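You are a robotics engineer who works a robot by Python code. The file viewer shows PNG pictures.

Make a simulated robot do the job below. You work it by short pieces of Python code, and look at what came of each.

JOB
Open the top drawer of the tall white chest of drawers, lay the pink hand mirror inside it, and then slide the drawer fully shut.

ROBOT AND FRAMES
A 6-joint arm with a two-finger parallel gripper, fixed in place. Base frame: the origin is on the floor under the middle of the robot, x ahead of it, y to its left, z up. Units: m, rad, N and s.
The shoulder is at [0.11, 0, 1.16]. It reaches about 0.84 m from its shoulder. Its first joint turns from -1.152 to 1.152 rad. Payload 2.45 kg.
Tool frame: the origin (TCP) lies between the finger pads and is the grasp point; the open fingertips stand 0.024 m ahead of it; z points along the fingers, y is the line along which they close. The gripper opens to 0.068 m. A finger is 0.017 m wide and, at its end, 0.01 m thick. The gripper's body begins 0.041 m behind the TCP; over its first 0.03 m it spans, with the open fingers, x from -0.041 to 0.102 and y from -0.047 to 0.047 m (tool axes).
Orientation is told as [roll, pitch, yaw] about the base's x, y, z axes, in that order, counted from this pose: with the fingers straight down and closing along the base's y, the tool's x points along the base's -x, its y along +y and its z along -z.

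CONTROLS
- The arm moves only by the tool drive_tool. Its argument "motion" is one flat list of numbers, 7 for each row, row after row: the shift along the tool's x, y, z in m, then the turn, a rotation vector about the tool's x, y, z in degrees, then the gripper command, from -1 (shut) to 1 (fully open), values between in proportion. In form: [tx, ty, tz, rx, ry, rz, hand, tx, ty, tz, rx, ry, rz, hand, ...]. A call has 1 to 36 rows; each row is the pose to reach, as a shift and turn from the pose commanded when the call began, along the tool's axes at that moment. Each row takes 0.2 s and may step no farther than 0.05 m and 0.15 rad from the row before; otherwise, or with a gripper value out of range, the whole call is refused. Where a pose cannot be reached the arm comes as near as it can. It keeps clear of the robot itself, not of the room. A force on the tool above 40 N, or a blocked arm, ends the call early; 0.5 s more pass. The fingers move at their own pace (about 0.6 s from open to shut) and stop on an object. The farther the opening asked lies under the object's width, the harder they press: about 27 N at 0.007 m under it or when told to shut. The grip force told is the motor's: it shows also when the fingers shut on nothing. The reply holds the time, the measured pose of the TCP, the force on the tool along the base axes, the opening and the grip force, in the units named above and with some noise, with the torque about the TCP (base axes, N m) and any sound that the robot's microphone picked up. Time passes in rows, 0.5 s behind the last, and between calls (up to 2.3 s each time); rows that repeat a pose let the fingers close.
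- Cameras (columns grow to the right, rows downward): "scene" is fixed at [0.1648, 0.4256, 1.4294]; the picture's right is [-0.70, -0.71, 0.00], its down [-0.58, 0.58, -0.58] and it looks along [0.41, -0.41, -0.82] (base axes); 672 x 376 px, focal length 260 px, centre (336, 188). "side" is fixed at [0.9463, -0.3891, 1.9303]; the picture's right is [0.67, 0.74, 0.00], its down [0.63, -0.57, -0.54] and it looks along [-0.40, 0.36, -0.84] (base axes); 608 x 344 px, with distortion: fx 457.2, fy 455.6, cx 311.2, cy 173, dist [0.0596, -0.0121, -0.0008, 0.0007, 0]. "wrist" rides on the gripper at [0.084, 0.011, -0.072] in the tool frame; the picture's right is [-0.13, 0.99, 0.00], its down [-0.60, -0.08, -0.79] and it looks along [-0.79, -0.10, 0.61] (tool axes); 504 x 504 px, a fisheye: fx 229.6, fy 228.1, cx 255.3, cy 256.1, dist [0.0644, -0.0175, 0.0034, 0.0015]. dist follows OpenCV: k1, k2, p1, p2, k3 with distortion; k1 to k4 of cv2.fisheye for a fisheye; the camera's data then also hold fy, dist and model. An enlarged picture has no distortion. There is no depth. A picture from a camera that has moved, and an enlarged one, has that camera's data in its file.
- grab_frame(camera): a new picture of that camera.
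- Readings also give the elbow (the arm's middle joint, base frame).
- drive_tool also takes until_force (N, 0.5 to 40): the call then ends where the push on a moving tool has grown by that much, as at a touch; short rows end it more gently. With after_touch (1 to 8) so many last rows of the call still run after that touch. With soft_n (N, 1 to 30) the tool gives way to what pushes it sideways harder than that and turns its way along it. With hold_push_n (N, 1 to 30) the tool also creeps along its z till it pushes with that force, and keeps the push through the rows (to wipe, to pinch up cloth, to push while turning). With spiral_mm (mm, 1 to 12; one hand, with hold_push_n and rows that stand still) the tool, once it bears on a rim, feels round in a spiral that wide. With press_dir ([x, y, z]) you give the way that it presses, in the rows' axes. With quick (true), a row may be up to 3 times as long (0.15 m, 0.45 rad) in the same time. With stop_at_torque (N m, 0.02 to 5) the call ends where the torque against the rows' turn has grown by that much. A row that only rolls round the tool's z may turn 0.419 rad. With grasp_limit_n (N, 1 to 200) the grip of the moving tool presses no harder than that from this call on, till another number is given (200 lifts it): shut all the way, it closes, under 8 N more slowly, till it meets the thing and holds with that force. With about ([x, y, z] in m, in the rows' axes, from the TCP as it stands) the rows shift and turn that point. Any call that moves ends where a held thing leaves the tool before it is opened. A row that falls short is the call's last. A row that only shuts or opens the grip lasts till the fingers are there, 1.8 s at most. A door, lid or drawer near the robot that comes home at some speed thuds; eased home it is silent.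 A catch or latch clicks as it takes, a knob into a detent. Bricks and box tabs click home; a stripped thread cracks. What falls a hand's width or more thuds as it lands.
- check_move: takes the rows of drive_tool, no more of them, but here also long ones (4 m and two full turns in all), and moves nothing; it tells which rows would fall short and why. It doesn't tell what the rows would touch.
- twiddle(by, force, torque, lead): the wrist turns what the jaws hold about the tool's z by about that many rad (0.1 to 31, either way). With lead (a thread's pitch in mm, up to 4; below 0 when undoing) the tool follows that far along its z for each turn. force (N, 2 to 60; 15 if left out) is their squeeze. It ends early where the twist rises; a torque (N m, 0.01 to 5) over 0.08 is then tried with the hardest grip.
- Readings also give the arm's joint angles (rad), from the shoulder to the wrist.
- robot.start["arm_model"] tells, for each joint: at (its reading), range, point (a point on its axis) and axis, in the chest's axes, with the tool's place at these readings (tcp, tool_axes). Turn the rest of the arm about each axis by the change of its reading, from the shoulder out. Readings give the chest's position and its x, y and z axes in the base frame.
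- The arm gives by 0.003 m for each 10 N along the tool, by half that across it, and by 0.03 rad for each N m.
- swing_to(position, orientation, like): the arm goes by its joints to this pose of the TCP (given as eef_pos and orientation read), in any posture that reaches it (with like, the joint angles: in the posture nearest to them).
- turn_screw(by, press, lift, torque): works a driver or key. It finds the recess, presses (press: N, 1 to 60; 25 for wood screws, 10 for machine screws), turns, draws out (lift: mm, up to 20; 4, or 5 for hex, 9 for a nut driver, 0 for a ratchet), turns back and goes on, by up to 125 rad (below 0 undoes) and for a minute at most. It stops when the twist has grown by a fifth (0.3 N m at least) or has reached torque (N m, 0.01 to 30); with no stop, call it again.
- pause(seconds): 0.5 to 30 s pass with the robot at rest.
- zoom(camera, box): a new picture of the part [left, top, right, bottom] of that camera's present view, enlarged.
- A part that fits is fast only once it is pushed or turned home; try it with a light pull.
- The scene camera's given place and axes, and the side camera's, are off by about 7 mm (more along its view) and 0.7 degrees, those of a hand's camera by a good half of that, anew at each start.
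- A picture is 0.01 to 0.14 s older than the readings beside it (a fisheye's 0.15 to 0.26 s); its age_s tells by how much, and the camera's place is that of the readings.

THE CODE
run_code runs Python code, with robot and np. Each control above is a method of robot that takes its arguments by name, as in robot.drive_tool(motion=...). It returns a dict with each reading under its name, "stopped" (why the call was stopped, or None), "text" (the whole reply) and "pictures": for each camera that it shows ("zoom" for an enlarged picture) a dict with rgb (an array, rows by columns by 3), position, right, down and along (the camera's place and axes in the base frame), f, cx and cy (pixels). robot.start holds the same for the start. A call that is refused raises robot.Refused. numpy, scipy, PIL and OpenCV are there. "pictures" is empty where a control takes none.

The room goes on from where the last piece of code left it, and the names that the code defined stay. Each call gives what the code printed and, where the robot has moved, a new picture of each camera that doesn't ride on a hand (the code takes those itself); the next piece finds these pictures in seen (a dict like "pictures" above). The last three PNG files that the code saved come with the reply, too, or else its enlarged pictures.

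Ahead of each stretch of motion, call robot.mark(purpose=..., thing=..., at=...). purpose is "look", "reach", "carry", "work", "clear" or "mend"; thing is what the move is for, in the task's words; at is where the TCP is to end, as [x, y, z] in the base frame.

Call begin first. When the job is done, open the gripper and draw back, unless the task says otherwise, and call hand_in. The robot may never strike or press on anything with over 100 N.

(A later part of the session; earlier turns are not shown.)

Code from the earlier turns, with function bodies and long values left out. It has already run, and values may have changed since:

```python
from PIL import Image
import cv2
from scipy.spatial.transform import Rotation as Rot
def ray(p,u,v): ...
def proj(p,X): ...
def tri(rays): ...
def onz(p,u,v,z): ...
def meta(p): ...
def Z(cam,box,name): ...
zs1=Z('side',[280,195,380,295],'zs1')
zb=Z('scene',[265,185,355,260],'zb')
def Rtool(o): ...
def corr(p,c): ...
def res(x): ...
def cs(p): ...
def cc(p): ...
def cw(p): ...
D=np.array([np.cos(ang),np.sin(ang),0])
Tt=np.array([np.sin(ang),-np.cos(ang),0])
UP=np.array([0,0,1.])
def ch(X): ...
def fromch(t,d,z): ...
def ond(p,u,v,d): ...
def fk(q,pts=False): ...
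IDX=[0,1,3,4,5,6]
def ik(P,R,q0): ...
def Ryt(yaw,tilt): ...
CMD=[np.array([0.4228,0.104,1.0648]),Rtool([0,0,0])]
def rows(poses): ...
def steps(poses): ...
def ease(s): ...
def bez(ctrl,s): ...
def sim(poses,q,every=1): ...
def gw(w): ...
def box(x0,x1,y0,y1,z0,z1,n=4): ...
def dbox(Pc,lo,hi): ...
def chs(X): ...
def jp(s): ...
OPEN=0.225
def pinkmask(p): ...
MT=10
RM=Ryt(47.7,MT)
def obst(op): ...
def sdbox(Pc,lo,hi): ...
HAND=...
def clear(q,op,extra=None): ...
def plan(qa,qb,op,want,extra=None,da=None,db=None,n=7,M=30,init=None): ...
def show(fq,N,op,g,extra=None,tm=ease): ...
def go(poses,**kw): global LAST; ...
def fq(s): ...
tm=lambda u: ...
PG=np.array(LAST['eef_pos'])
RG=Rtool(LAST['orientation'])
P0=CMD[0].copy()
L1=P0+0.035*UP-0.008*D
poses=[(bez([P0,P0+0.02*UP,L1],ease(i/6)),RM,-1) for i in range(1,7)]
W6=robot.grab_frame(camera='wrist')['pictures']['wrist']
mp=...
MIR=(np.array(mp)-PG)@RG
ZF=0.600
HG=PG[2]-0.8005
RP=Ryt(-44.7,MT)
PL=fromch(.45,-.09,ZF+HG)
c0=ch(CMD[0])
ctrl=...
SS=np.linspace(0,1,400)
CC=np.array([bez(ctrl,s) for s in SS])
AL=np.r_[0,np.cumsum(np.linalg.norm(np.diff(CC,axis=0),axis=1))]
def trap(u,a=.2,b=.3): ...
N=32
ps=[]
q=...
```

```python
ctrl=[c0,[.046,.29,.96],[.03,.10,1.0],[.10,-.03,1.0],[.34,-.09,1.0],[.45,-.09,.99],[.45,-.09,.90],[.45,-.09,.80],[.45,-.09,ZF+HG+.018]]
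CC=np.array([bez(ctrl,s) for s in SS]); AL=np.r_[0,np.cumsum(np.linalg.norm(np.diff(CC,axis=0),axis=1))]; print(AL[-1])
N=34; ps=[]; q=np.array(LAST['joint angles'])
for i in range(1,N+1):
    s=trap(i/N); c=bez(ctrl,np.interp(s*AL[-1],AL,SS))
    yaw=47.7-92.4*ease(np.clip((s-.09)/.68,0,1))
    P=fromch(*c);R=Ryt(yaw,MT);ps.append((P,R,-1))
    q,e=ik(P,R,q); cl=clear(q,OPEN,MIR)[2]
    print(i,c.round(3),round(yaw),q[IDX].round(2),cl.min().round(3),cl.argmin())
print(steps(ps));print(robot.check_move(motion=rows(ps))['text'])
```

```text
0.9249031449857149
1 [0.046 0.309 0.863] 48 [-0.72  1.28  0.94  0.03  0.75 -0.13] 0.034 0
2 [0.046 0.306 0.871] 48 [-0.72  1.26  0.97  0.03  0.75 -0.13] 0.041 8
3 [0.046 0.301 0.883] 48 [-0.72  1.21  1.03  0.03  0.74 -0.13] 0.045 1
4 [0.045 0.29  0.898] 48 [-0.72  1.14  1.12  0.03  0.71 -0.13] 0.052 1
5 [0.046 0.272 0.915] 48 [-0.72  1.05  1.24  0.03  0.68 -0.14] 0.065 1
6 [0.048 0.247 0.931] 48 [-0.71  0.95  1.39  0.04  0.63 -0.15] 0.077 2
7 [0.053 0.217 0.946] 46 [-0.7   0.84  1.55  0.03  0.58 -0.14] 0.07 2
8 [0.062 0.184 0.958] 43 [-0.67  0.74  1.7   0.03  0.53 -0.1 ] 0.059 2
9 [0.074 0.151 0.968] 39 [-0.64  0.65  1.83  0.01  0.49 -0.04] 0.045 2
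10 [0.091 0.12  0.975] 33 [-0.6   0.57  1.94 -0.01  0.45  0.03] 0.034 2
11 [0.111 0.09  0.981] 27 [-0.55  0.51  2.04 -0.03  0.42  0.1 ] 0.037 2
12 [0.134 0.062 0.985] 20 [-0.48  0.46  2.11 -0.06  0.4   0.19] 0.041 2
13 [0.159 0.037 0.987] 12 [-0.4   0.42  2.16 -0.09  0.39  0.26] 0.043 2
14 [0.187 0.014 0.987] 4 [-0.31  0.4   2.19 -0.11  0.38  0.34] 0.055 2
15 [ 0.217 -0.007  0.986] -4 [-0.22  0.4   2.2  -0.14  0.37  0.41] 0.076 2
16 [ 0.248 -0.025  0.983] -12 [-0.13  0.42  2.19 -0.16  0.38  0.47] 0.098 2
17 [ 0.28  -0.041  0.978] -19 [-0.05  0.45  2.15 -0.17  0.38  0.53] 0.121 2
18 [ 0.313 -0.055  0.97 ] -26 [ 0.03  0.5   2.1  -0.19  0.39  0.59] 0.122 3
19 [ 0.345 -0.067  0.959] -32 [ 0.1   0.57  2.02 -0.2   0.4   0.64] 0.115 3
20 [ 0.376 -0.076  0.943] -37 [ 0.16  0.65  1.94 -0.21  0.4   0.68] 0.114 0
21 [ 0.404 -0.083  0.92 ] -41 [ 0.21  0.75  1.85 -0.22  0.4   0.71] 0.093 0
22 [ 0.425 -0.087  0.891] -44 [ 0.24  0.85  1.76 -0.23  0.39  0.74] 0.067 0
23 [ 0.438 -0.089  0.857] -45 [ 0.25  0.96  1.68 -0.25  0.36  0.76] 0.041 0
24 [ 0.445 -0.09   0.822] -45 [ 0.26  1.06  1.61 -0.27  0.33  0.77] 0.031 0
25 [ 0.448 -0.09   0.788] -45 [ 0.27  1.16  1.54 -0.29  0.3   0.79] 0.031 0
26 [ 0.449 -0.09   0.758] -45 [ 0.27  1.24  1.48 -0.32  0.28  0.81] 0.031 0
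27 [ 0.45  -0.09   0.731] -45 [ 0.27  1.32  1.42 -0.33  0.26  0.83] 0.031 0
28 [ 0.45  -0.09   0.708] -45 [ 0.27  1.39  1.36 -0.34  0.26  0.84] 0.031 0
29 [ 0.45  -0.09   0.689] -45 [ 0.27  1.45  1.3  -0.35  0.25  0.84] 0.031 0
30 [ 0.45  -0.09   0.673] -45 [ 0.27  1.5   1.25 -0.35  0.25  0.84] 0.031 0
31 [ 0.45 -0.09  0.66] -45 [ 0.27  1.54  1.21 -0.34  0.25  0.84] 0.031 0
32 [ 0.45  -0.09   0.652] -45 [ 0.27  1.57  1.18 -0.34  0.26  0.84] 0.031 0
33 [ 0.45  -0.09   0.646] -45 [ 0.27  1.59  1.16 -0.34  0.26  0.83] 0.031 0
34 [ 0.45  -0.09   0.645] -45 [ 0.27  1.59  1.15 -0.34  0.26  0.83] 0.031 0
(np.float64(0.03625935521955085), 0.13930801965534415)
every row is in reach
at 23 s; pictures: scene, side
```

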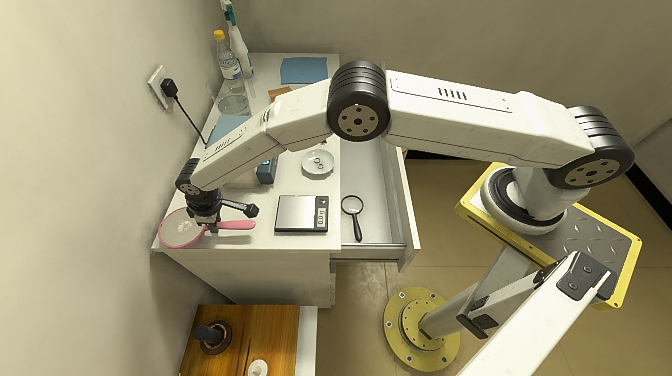

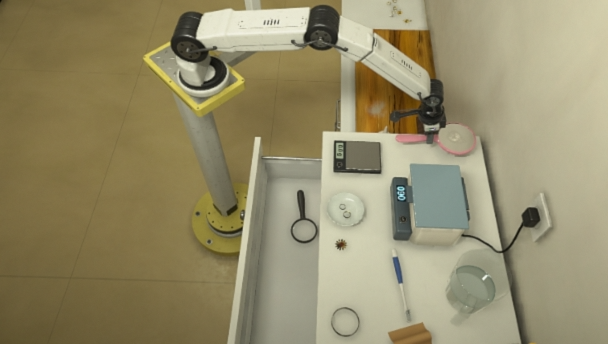

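```python
robot.mark(purpose='carry',thing='pink hand mirror',at=[float(v) for v in PL])
r=go(ps)
W7=robot.grab_frame(camera='wrist')['pictures']['wrist']
Image.fromarray(W7['rgb']).resize((1008,1008),Image.LANCZOS).save('w.png')
z13=Z('side',[220,200,350,344],'z13')
z14=Z('scene',[320,95,420,215],'z14')
```

```text
t: 30.2
eef_pos: [0.5901, -0.1469, 0.6446]
orientation: [0.0, -0.178, -0.783]
wrist_force: [0.2, -0.3, -1.6]
wrist_torque: [0.09, 0.07, -0.01]
width: 0.0189
grasp_force: 26.7
joint angles: [0.267, 1.592, 0.0, 1.155, -0.344, 0.255, 0.84]
elbow: [0.4177, -0.0836, 1.1219]
joints allow a turn about the tool's z of: [2.094, -3.84]
chest position: [0.11, -0.0002, 1.1604]
chest axes: [[1.0, 0.0, 0.0], [0.0, 1.0, 0.0], [0.0, 0.0, 1.0]]
chest coords [ 0.4496 -0.0897  0.6446] cmd [ 0.45   -0.09    0.6446]
z13 {'position': array([ 0.9463, -0.3891,  1.9303]), 'right': array([0.6717, 0.7408, 0.    ]), 'down': array([ 0.6257, -0.5673, -0.5354]), 'along': array([-0.3967,  0.3597, -0.8446]), 'f': 1103.0, 'cx': 366.9, 'cy': -65.5, 'age_s': 0.11, 'rgb': (346, 608, 3)}
z14 {'position': array([0.1648, 0.4256, 1.4294]), 'right': array([-0.7048, -0.7094,  0.    ]), 'down': array([-0.5789,  0.5751, -0.578 ]), 'along': array([ 0.4101, -0.4074, -0.816 ]), 'f': 813.9, 'cx': 229.5, 'cy': 291.4, 'age_s': 0.102, 'rgb': (376, 672, 3)}
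at 30 s; pictures: scene, side, w.png, z13.png, z14.png
```

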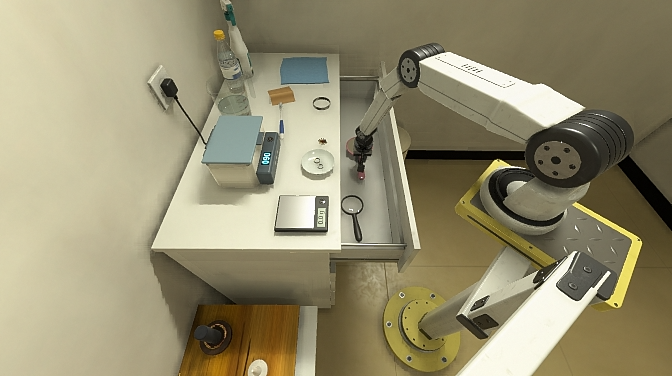

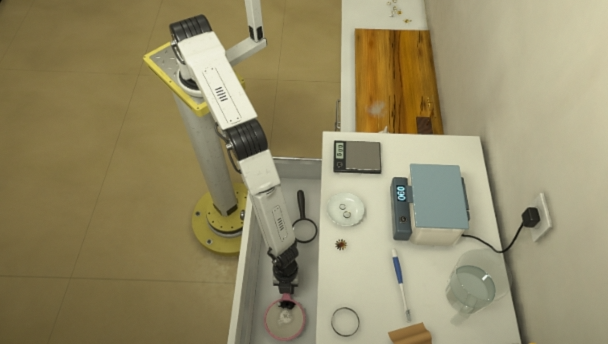

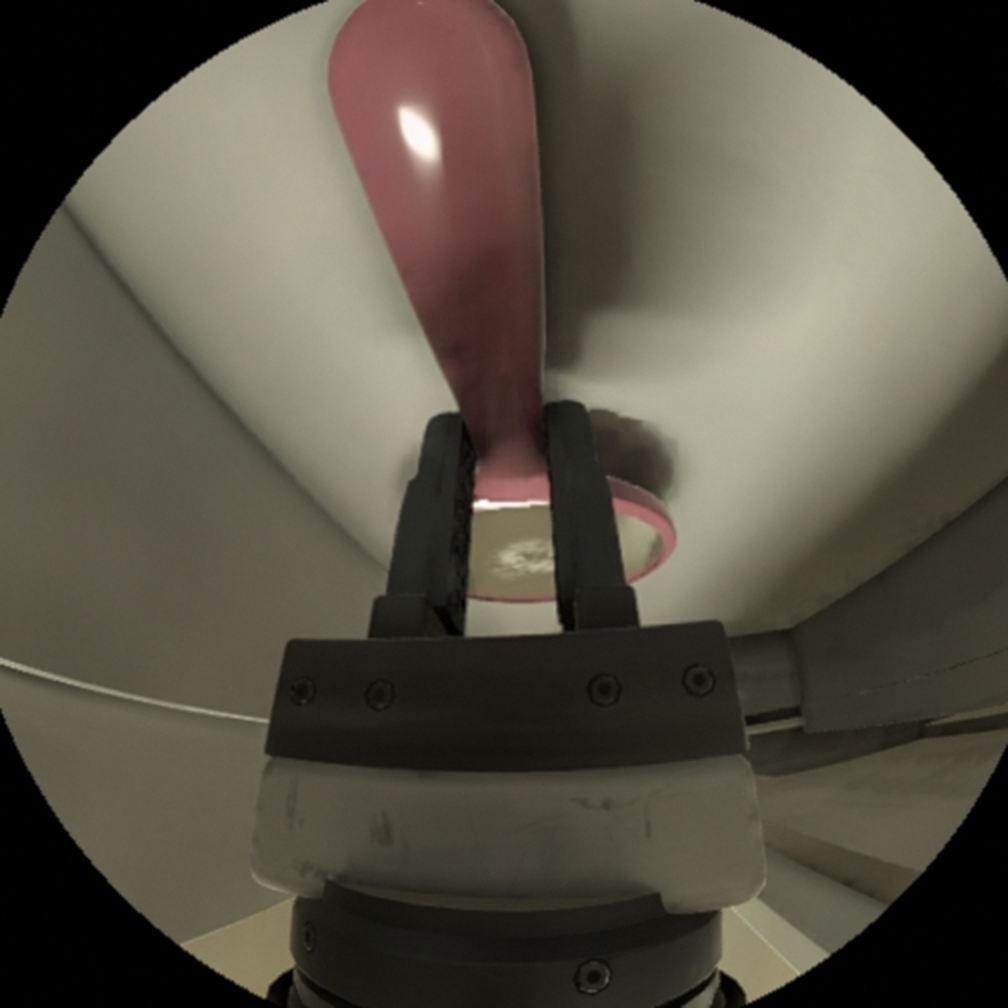

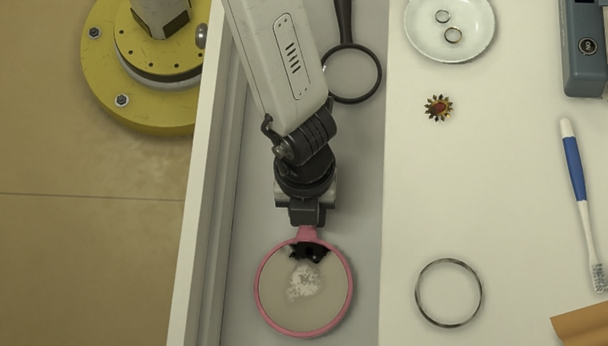

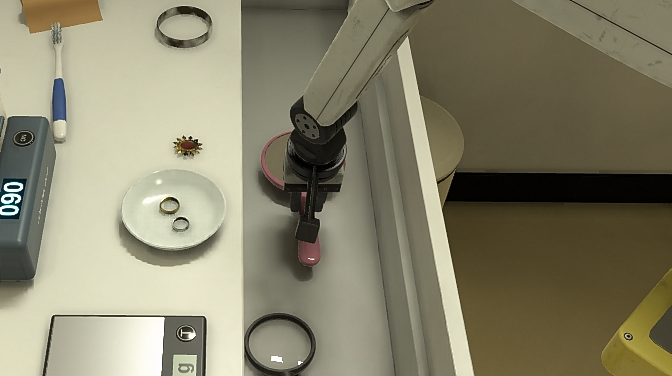

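```python
robot.mark(purpose='carry',thing='pink hand mirror',at=[float(v) for v in PL])
P0=CMD[0].copy()
dz=[.004,.008,.0115,.014,.016,.018,.020,.022,.024,.026,.028]
r=go([(P0-UP*d,RP,-1) for d in dz],until_force=2.5)
W8=robot.grab_frame(camera='wrist')['pictures']['wrist']
Image.fromarray(W8['rgb']).resize((1008,1008),Image.LANCZOS).save('w.png')
```

```text
t: 32.4
eef_pos: [0.5895, -0.1463, 0.6274]
orientation: [0.0, -0.176, -0.785]
wrist_force: [0.0, 0.2, -1.4]
wrist_torque: [0.07, 0.05, -0.01]
width: 0.0189
grasp_force: 27.5
joint angles: [0.265, 1.653, 0.0, 1.084, -0.332, 0.265, 0.829]
elbow: [0.4113, -0.0821, 1.1044]
joints allow a turn about the tool's z of: [2.094, -3.84]
chest position: [0.11, -0.0002, 1.1604]
chest axes: [[1.0, 0.0, 0.0], [0.0, 1.0, 0.0], [0.0, 0.0, 1.0]]
stopped in row 9: the force on the tool changed by as much as was asked; the commanded pose now lies on the row's line, as far along as the tool got
chest coords [ 0.4488 -0.0897  0.6274] cmd [ 0.4488 -0.0897  0.6274]
at 32 s; pictures: scene, side, w.png
```

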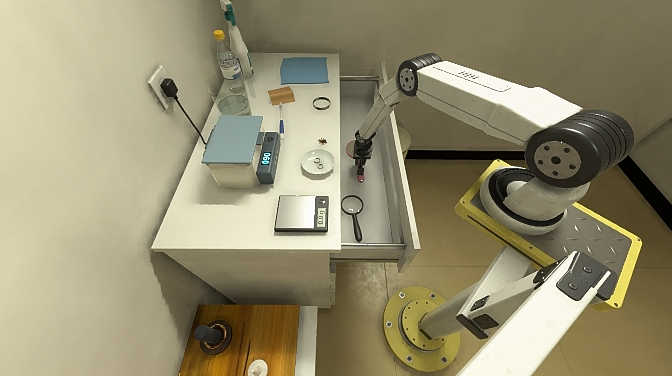

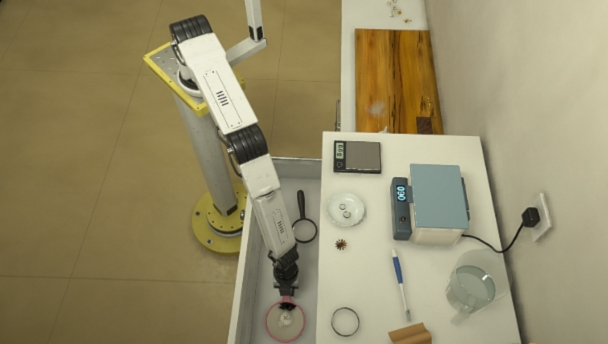

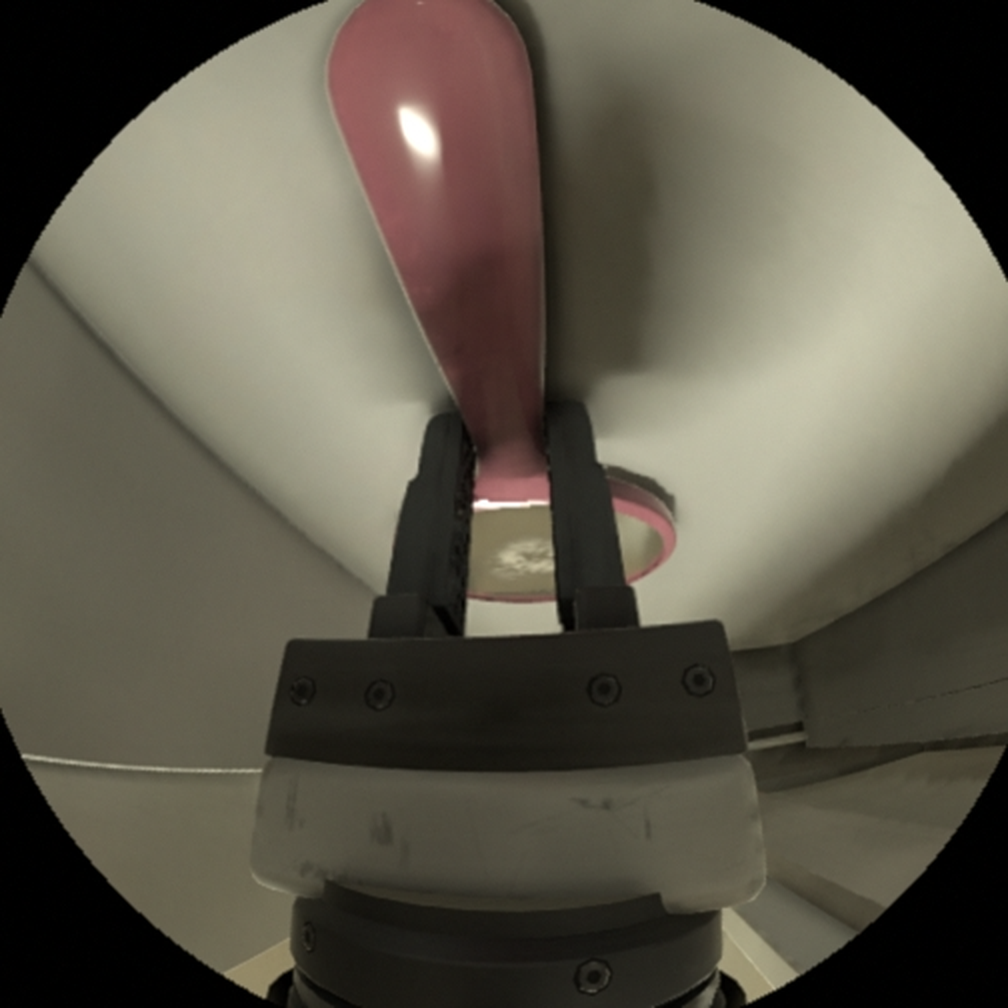

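```python
CMD[:]=[np.array([P0[0],P0[1],LAST['eef_pos'][2]]),RP.copy()]
PT_=52
def Rpush(a): return Rot.from_rotvec(Tt*np.radians(PT_*a)).as_matrix()@Ryt(-44.7,MT*(1-a))
RU=Rpush(1);print(RU[:,2]@D,RU[:,2]@Tt,RU[2,2])
Prel=CMD[0]-0.002*UP
tip0=ch(Prel+RP@[0,0,.024]); FACE=-0.2125
tipe=np.array([.46,FACE-0.007-0.02,.705])
ctrl=[tip0,tip0+[0,0,.14],tip0+[0,0.01,.27],[.455,-.16,.87],[.46,-.29,.88],[.46,-.265,.76],tipe]
CC=np.array([bez(ctrl,s) for s in SS]); AL=np.r_[0,np.cumsum(np.linalg.norm(np.diff(CC,axis=0),axis=1))]; print(AL[-1])
N=19; ps=[(Prel,RP,-1),(Prel,RP,gw(.036))]; q=np.array(LAST['joint angles'])
for i in range(1,N+1):
    s=trap(i/N,.25,.3); c=bez(ctrl,np.interp(s*AL[-1],AL,SS))
    R=Rpush(ease(np.clip((s-.27)/.73,0,1))); P=fromch(*c)-R@[0,0,.024]
    ps.append((P,R,gw(.036) if s<.35 else -1))
    q,e=ik(P,R,q); cl=clear(q,OPEN)[2]
    print(i,c.round(3),q[IDX].round(2),cl.min().round(3),cl.argmin())
print(steps(ps));print(robot.check_move(motion=rows(ps))['text'])
for d in np.linspace(0,.245,6):
    q,e=ik(ps[-1][0]+D*d,RU,q);print(round(d,3),q[IDX].round(2))
H=chs(ps[-1][0]+D*.244+HAND[64:]@RU.T); print('body clearance at shut',sdbox(H,[0,0,.78],[.96,.48,.802]).min(),0.011-H[:,1].max())
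```

```text
0.7880107536067219 2.3903069897402766e-17 -0.6156614753256584
0.4702466199733795
1 [ 0.454 -0.09   0.605] [ 0.27  1.65  1.09 -0.33  0.27  0.82] 0.042 0
2 [ 0.454 -0.09   0.616] [ 0.27  1.61  1.13 -0.34  0.26  0.83] 0.042 0
3 [ 0.454 -0.09   0.634] [ 0.27  1.55  1.2  -0.34  0.26  0.84] 0.042 0
4 [ 0.454 -0.09   0.66 ] [ 0.27  1.47  1.28 -0.35  0.25  0.84] 0.042 0
5 [ 0.454 -0.091  0.692] [ 0.27  1.37  1.38 -0.34  0.26  0.83] 0.041 5
6 [ 0.454 -0.093  0.726] [ 0.27  1.27  1.46 -0.32  0.27  0.81] 0.04 5
7 [ 0.454 -0.099  0.759] [ 0.29  1.17  1.55 -0.23  0.27  0.71] 0.034 5
8 [ 0.455 -0.11   0.792] [0.34 1.06 1.64 0.04 0.26 0.41] 0.026 5
9 [ 0.455 -0.128  0.82 ] [ 0.42  0.98  1.72  0.47  0.27 -0.07] 0.035 5
10 [ 0.456 -0.156  0.839] [ 0.54  0.92  1.78  0.84  0.36 -0.52] 0.048 5
11 [ 0.457 -0.19   0.844] [ 0.67  0.93  1.8   1.04  0.5  -0.82] 0.051 5
12 [ 0.458 -0.222  0.833] [ 0.8   1.    1.75  1.11  0.65 -0.99] 0.053 5
13 [ 0.459 -0.245  0.808] [ 0.89  1.12  1.65  1.12  0.79 -1.09] 0.047 5
14 [ 0.46  -0.254  0.777] [ 0.94  1.26  1.53  1.13  0.9  -1.14] 0.032 5
15 [ 0.46  -0.253  0.751] [ 0.96  1.37  1.42  1.14  0.96 -1.16] 0.014 5
16 [ 0.46  -0.249  0.73 ] [ 0.96  1.45  1.34  1.15  1.   -1.16] 0.006 5
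17 [ 0.46  -0.244  0.716] [ 0.95  1.5   1.29  1.16  1.01 -1.16] 0.002 5
18 [ 0.46  -0.241  0.708] [ 0.95  1.53  1.27  1.17  1.01 -1.16] -0.001 5
19 [ 0.46  -0.24   0.705] [ 0.94  1.54  1.26  1.17  1.01 -1.16] -0.002 5
(np.float64(0.03699658967171567), 0.13658509530547508)
every row is in reach
0.0 [ 0.94  1.54  1.26  1.17  1.01 -1.16]
0.049 [ 0.84  1.53  1.28  1.27  0.97 -1.17]
0.098 [ 0.73  1.53  1.28  1.37  0.93 -1.16]
0.147 [ 0.62  1.54  1.26  1.45  0.9  -1.13]
0.196 [ 0.52  1.55  1.21  1.52  0.87 -1.08]
0.245 [ 0.42  1.58  1.13  1.56  0.83 -1.01]
body clearance at shut 0.01778460964413088 0.02878460964413088
at 32 s; pictures: scene, side
```

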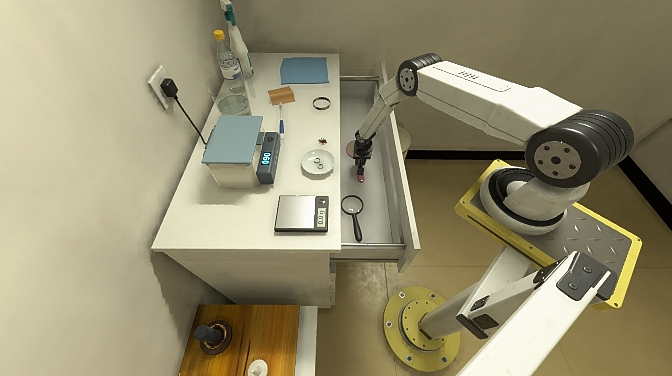

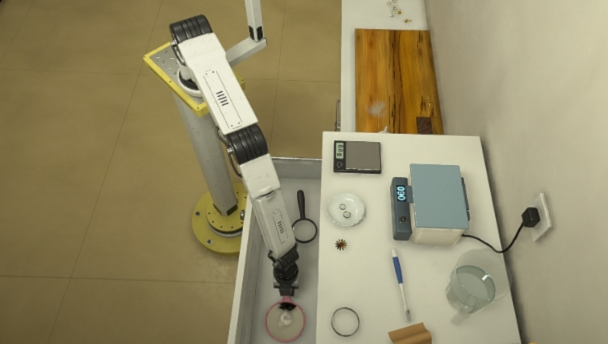

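```python
HAND[:64]=box(-.0085,.0085,-.013,.013,-.041,.024)
q=np.array(LAST['joint angles']);cl=[]
for P,R,g in ps:
    q,e=ik(P,R,q); cl.append(clear(q,OPEN)[2].min().round(3))
print(cl)
if min(cl)>0.015:
    robot.mark(purpose='clear',thing='pink hand mirror',at=[float(v) for v in ps[-1][0]])
    r=go(ps)
    W9=robot.grab_frame(camera='wrist')['pictures']['wrist']
    Image.fromarray(W9['rgb']).resize((1008,1008),Image.LANCZOS).save('w.png')
    z13=Z('side',[170,200,350,344],'z13')
    z14=Z('scene',[320,95,460,245],'z14')
```

```text
[np.float64(0.042), np.float64(0.042), np.float64(0.042), np.float64(0.042), np.float64(0.042), np.float64(0.042), np.float64(0.041), np.float64(0.04), np.float64(0.052), np.float64(0.059), np.float64(0.056), np.float64(0.059), np.float64(0.062), np.float64(0.053), np.float64(0.045), np.float64(0.033), np.float64(0.032), np.float64(0.028), np.float64(0.023), np.float64(0.02), np.float64(0.018)]
t: 37.2
eef_pos: [0.478, -0.2729, 0.7191]
orientation: [0.908, 0.001, -0.777]
wrist_force: [-0.5, 0.1, 0.5]
wrist_torque: [0.01, 0.02, 0.02]
width: 0.0
grasp_force: 21.2
joint angles: [0.941, 1.541, 0.0, 1.255, 1.169, 1.007, -1.162]
elbow: [0.2978, -0.2562, 1.1418]
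joints allow a turn about the tool's z of: [4.189, -1.745]
chest position: [0.11, -0.0002, 1.1604]
chest axes: [[1.0, 0.0, 0.0], [0.0, 1.0, 0.0], [0.0, 0.0, 1.0]]
chest coords [ 0.4586 -0.2581  0.7191] cmd [ 0.46   -0.2584  0.7198]
z13 {'position': array([ 0.9463, -0.3891,  1.9303]), 'right': array([0.6717, 0.7408, 0.    ]), 'down': array([ 0.6257, -0.5673, -0.5354]), 'along': array([-0.3967,  0.3597, -0.8446]), 'f': 1103.0, 'cx': 426.6, 'cy': -65.2, 'age_s': 0.115, 'rgb': (346, 608, 3)}
z14 {'position': array([0.1648, 0.4256, 1.4294]), 'right': array([-0.7048, -0.7094,  0.    ]), 'down': array([-0.5789,  0.5751, -0.5781]), 'along': array([ 0.4101, -0.4074, -0.816 ]), 'f': 651.1, 'cx': 200.6, 'cy': 233.1, 'age_s': 0.107, 'rgb': (376, 672, 3)}
at 37 s; pictures: scene, side, w.png, z13.png, z14.png
```

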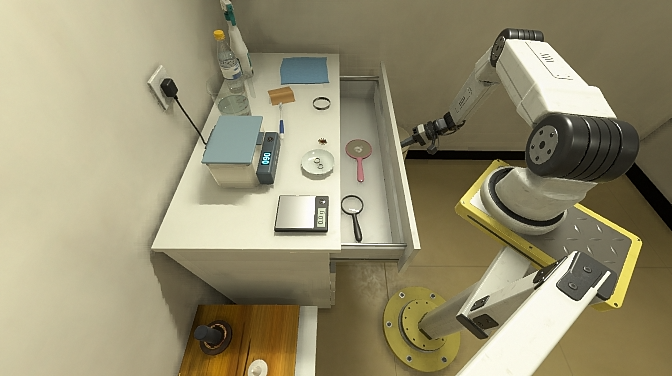

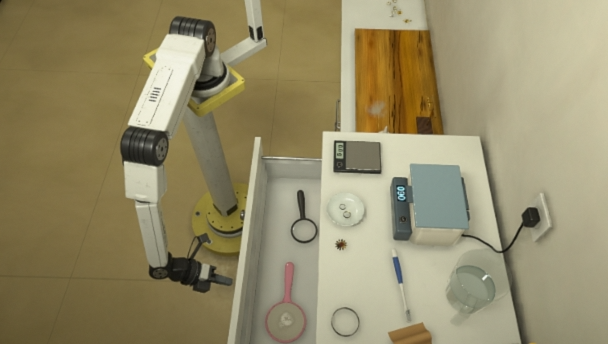

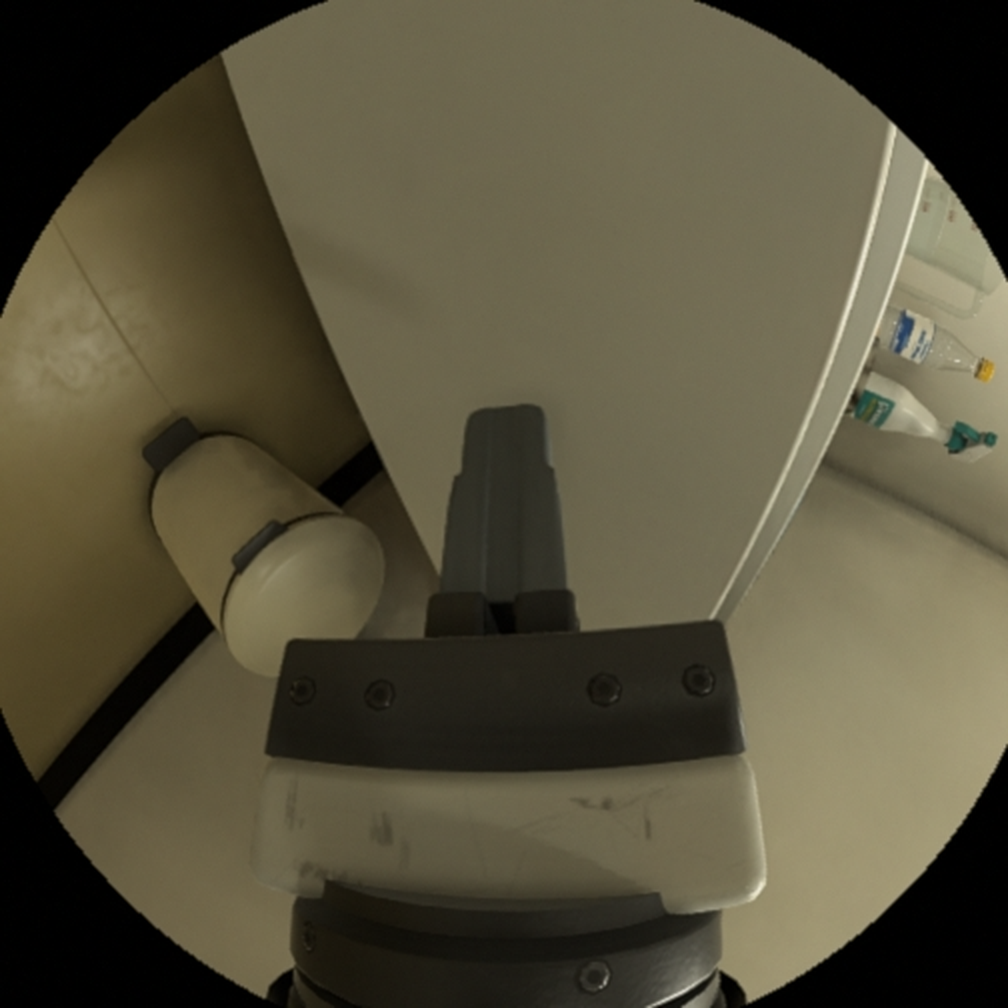

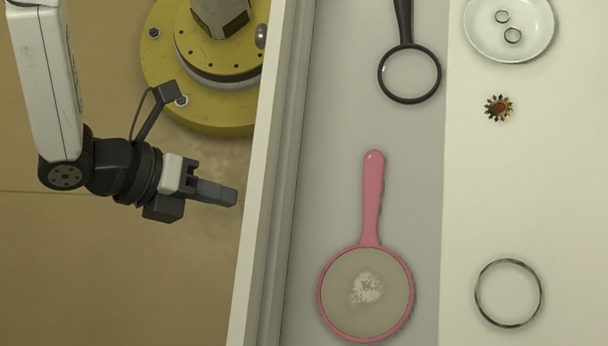

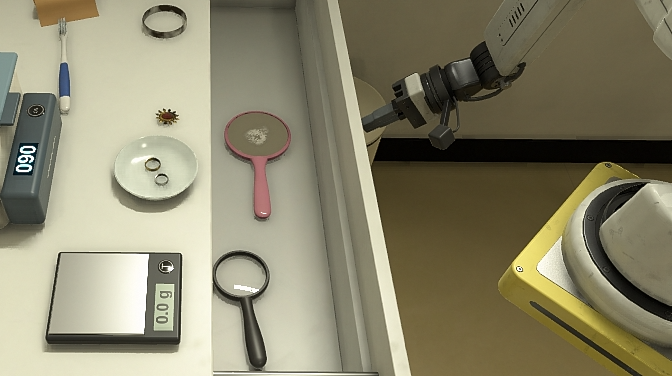

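```python
P0=CMD[0].copy(); PUSH0=P0.copy()
st=np.array([3,5,6,6,7,9,12,15,17,18,18,18,18,17,16,14,12,9,6,4.]); st*=0.230/st.sum()
poses=[(P0+D*d,RU,-1) for d in np.cumsum(st)]
robot.mark(purpose='work',thing='top drawer',at=[float(v) for v in P0+D*0.245])
r=go(poses)
z15=Z('side',[255,190,365,310],'z15')
W10=robot.grab_frame(camera='wrist')['pictures']['wrist']
Image.fromarray(W10['rgb']).resize((1008,1008),Image.LANCZOS).save('w.png')
```

```text
t: 41.6
eef_pos: [0.641, -0.111, 0.7187]
orientation: [0.908, 0.0, -0.779]
wrist_force: [-1.5, -1.7, 1.4]
wrist_torque: [0.02, -0.05, -0.05]
width: 0.0
grasp_force: 21.3
joint angles: [0.452, 1.574, 0.0, 1.154, 1.55, 0.841, -1.035]
elbow: [0.3966, -0.1381, 1.13]
joints allow a turn about the tool's z of: [4.014, -1.92]
chest position: [0.11, -0.0002, 1.1604]
chest axes: [[1.0, 0.0, 0.0], [0.0, 1.0, 0.0], [0.0, 0.0, 1.0]]
chest coords [ 0.4605 -0.0284  0.7187] cmd [ 0.46   -0.0284  0.7198]
z15 {'position': array([ 0.9463, -0.3891,  1.9303]), 'right': array([0.6717, 0.7408, 0.    ]), 'down': array([ 0.6257, -0.5673, -0.5354]), 'along': array([-0.3967,  0.3597, -0.8446]), 'f': 1319.1, 'cx': 307.3, 'cy': -49.3, 'age_s': 0.121, 'rgb': (346, 608, 3)}
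at 42 s; pictures: scene, side, z15.png, w.png
```

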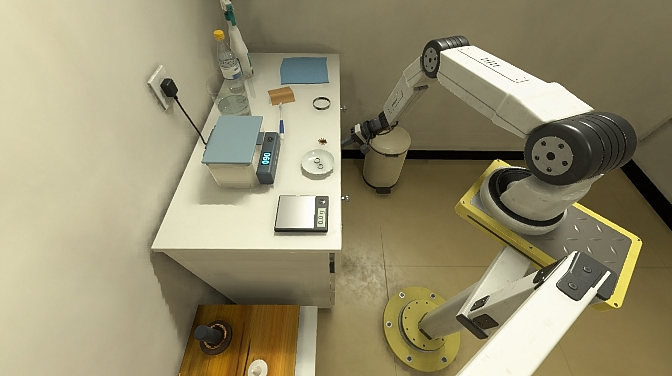

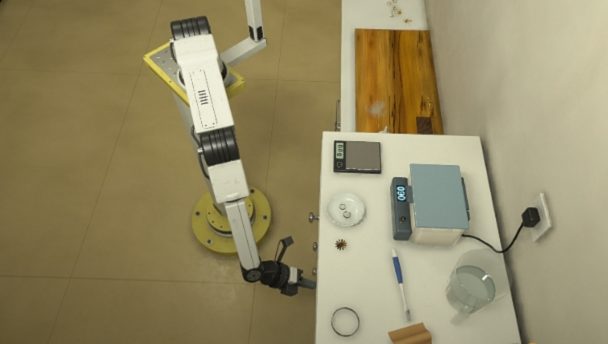

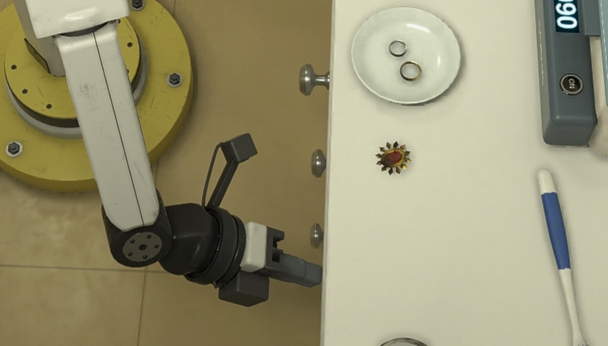

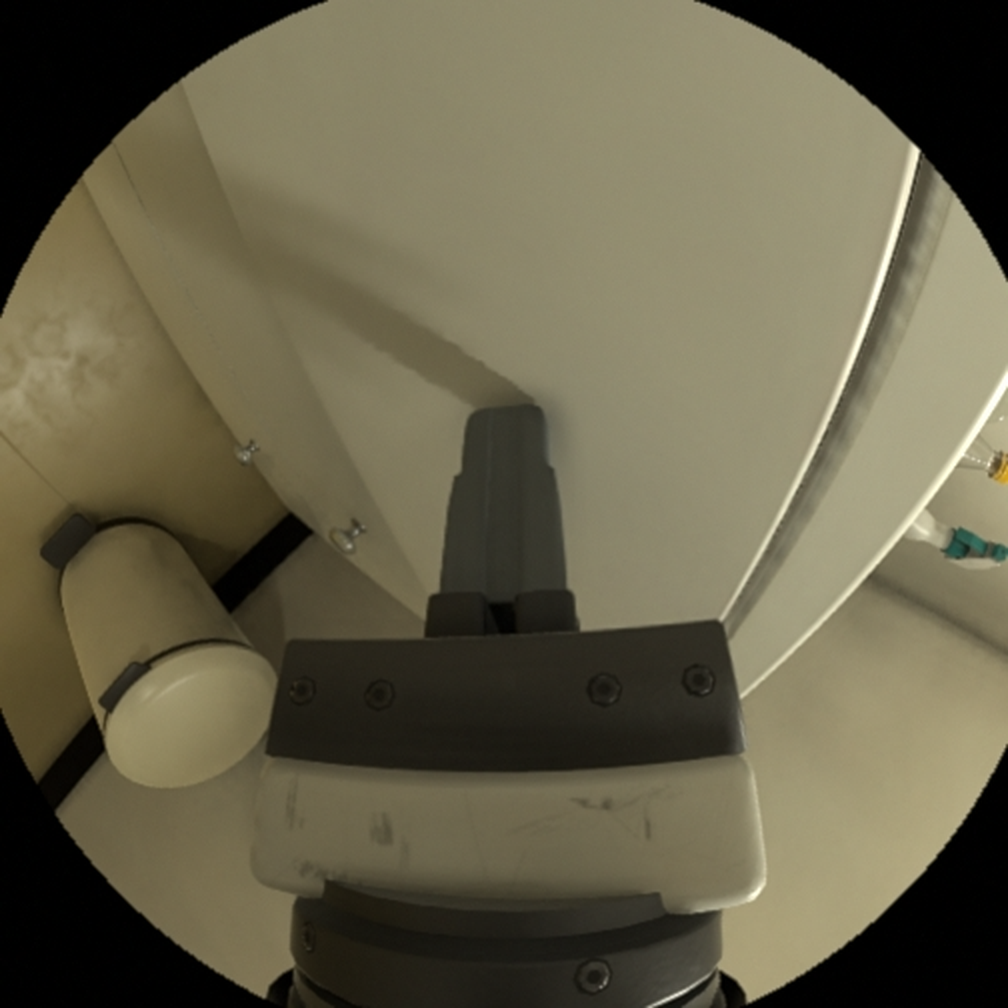

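```python
print('knob now',ch(onz(cs(z15),307,79,.672)))
P0=CMD[0].copy()
dd=np.cumsum([3,4,3.5,2.5,2,2,2,2,2,2])/1000
robot.mark(purpose='work',thing='top drawer',at=[float(v) for v in P0+D*0.016])
r=go([(P0+D*d,RU,-1) for d in dd],until_force=10)
zs2=Z('side',[280,195,380,295],'zs2')
zb2=Z('scene',[265,185,355,260],'zb2')
W11=robot.grab_frame(camera='wrist')['pictures']['wrist']
Image.fromarray(W11['rgb']).resize((1008,1008),Image.LANCZOS).save('w.png')
```

```text
knob now [ 0.2349 -0.0262  0.672 ]
t: 43.6
eef_pos: [0.6519, -0.1011, 0.7201]
orientation: [0.907, 0.0, -0.777]
wrist_force: [-1.5, -1.4, 0.8]
wrist_torque: [0.01, 0.0, 0.02]
width: 0.0
grasp_force: 21.1
joint angles: [0.426, 1.58, 0.0, 1.133, 1.559, 0.833, -1.014]
elbow: [0.3965, -0.1323, 1.1311]
joints allow a turn about the tool's z of: [4.014, -1.92]
chest position: [0.11, -0.0002, 1.1604]
chest axes: [[1.0, 0.0, 0.0], [0.0, 1.0, 0.0], [0.0, 0.0, 1.0]]
heard: click
stopped in row 8: the force on the tool changed by as much as was asked; the commanded pose now lies on the row's line, as far along as the tool got
chest coords [ 0.4613 -0.0137  0.7201] cmd [ 0.4613 -0.0137  0.7201]
zs2 {'position': array([ 0.9463, -0.3891,  1.9303]), 'right': array([0.6717, 0.7408, 0.    ]), 'down': array([ 0.6257, -0.5673, -0.5354]), 'along': array([-0.3967,  0.3597, -0.8446]), 'f': 1581.4, 'cx': 239.0, 'cy': -76.3, 'age_s': 0.097, 'rgb': (346, 608, 3)}
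zb2 {'position': array([0.1647, 0.4256, 1.4294]), 'right': array([-0.7048, -0.7094,  0.    ]), 'down': array([-0.5789,  0.5751, -0.5781]), 'along': array([ 0.4101, -0.4074, -0.816 ]), 'f': 1302.2, 'cx': 466.3, 'cy': 15.0, 'age_s': 0.123, 'rgb': (376, 672, 3)}
at 44 s; pictures: scene, side, zs2.png, zb2.png, w.png
```

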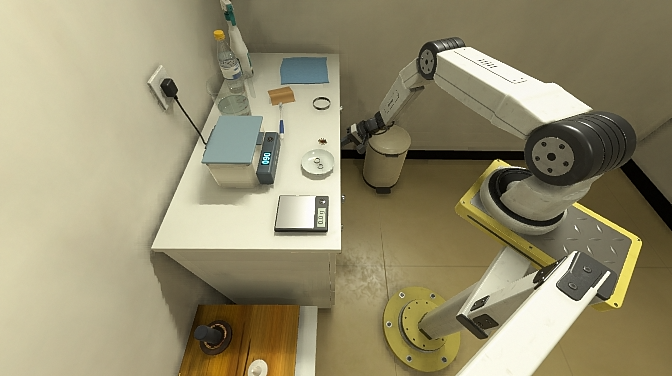

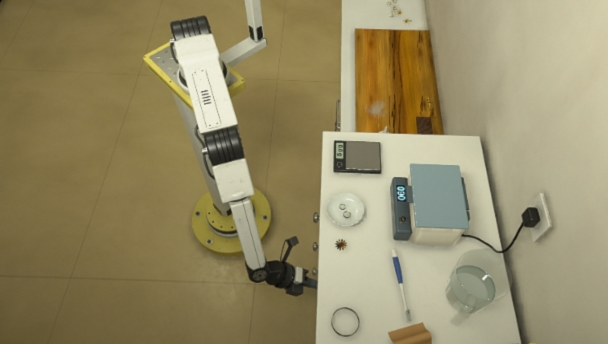

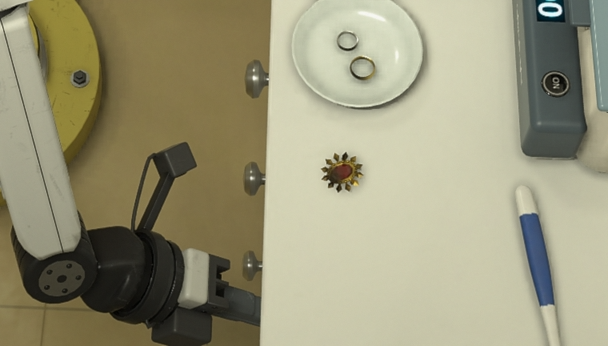

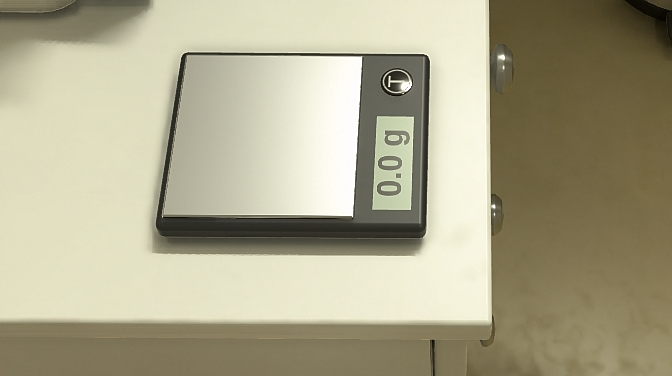

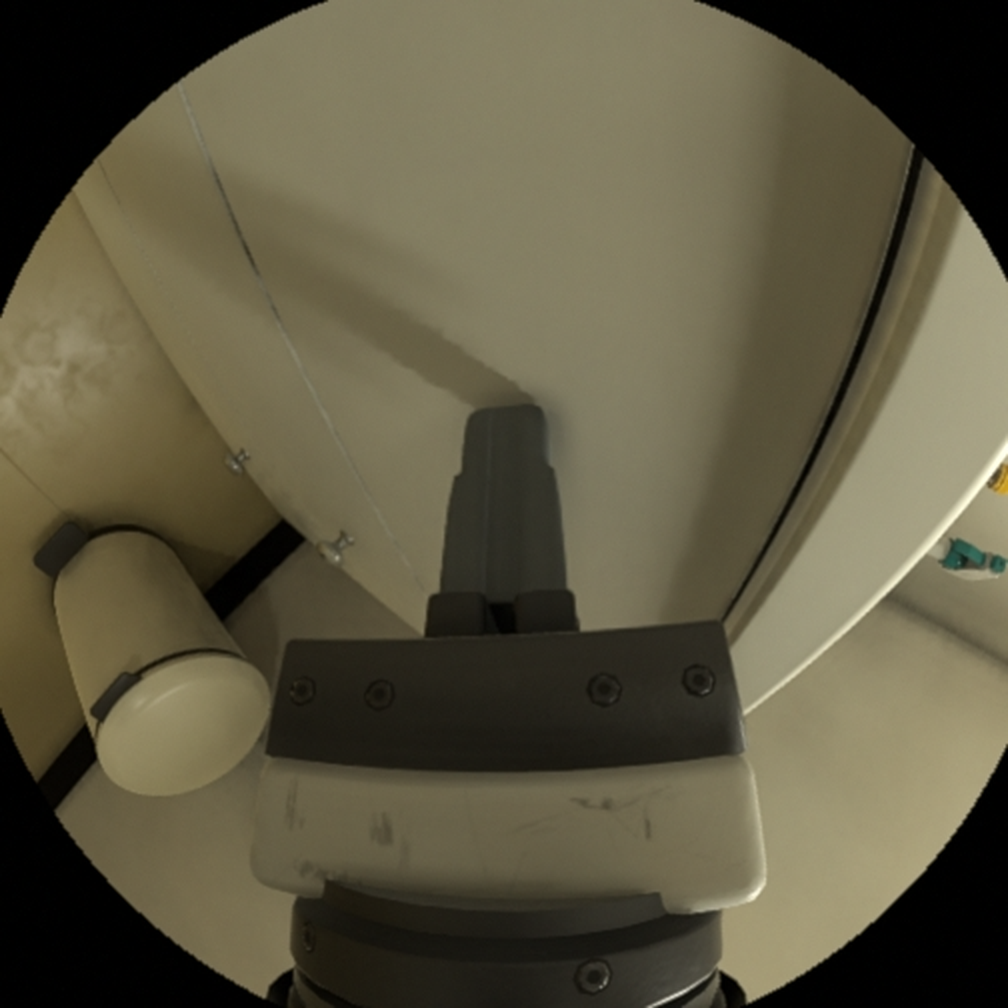

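```python
P0=CMD[0].copy();R0_=CMD[1].copy(); E=P0-D*0.13+UP*0.06
robot.mark(purpose='clear',thing='top drawer',at=[float(v) for v in E])
r=go([(bez([P0,P0-D*0.07+UP*0.01,E],ease(i/8)),R0_,-1 if i<5 else 1) for i in range(1,9)])
zs3=Z('side',[280,195,380,295],'zs3')
zb3=Z('scene',[265,185,355,260],'zb3')
def shift(a,b,bx,m=10):
    x0,y0,x1,y1=bx; g=lambda p:cv2.cvtColor(p['rgb'],cv2.COLOR_RGB2GRAY)
    s=cv2.matchTemplate(g(b)[y0-m:y1+m,x0-m:x1+m],g(a)[y0:y1,x0:x1],cv2.TM_CCOEFF_NORMED); j,i=np.unravel_index(s.argmax(),s.shape); return i-m,j-m,s.max()
print('top knob shift px (0.85 mm each)',shift(zs1,zs3,(238,55,265,102)),'scene',shift(zb,zb3,(494,40,522,97)))
```

```text
t: 45.6
eef_pos: [0.5586, -0.1921, 0.7802]
orientation: [0.909, 0.0, -0.779]
wrist_force: [0.4, 0.2, 0.1]
wrist_torque: [-0.03, 0.03, 0.01]
width: 0.0679
grasp_force: 0.1
joint angles: [0.695, 1.342, 0.0, 1.464, 1.398, 0.923, -1.15]
elbow: [0.3518, -0.2008, 1.1995]
joints allow a turn about the tool's z of: [4.014, -1.745]
chest position: [0.11, -0.0002, 1.1604]
chest axes: [[1.0, 0.0, 0.0], [0.0, 1.0, 0.0], [0.0, 0.0, 1.0]]
chest coords [ 0.459  -0.144   0.7802] cmd [ 0.4613 -0.1437  0.7801]
zs3 {'position': array([ 0.9463, -0.3891,  1.9303]), 'right': array([0.6717, 0.7408, 0.    ]), 'down': array([ 0.6257, -0.5673, -0.5354]), 'along': array([-0.3967,  0.3597, -0.8446]), 'f': 1581.4, 'cx': 239.0, 'cy': -76.3, 'age_s': 0.118, 'rgb': (346, 608, 3)}
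zb3 {'position': array([0.1648, 0.4256, 1.4294]), 'right': array([-0.7048, -0.7094,  0.    ]), 'down': array([-0.5789,  0.5751, -0.5781]), 'along': array([ 0.4101, -0.4074, -0.816 ]), 'f': 1302.2, 'cx': 466.3, 'cy': 15.0, 'age_s': 0.11, 'rgb': (376, 672, 3)}
top knob shift px (0.85 mm each) (np.int64(0), np.int64(0), np.float32(0.98700905)) scene (np.int64(0), np.int64(0), np.float32(0.9985528))
at 46 s; pictures: scene, side, zs3.png, zb3.png
```

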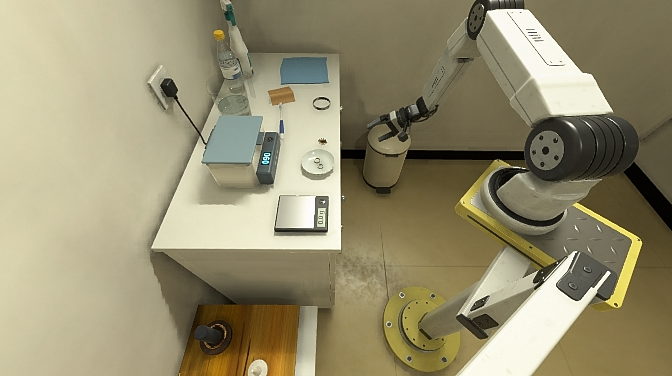

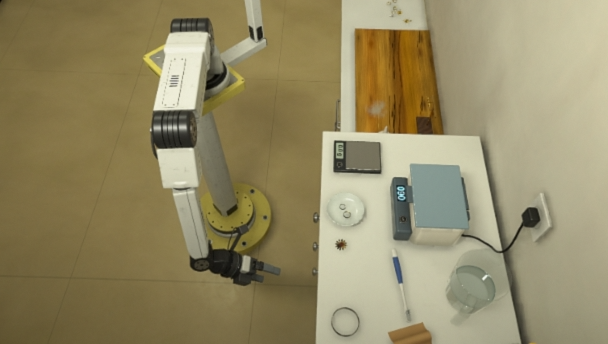

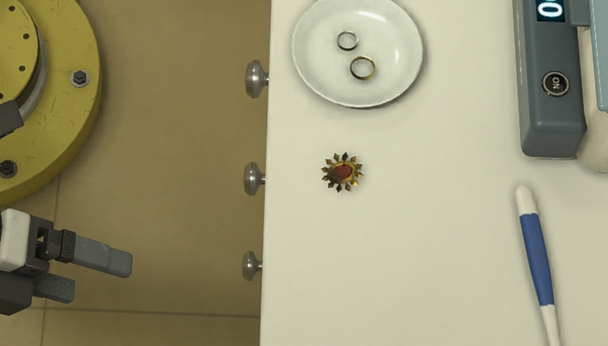

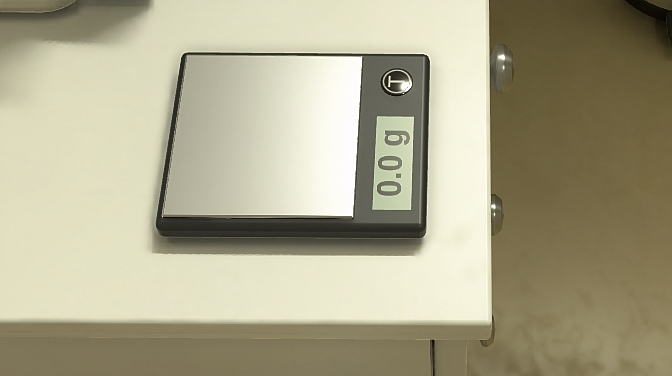

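Request:
hand_in()

```text
Handed in.
```

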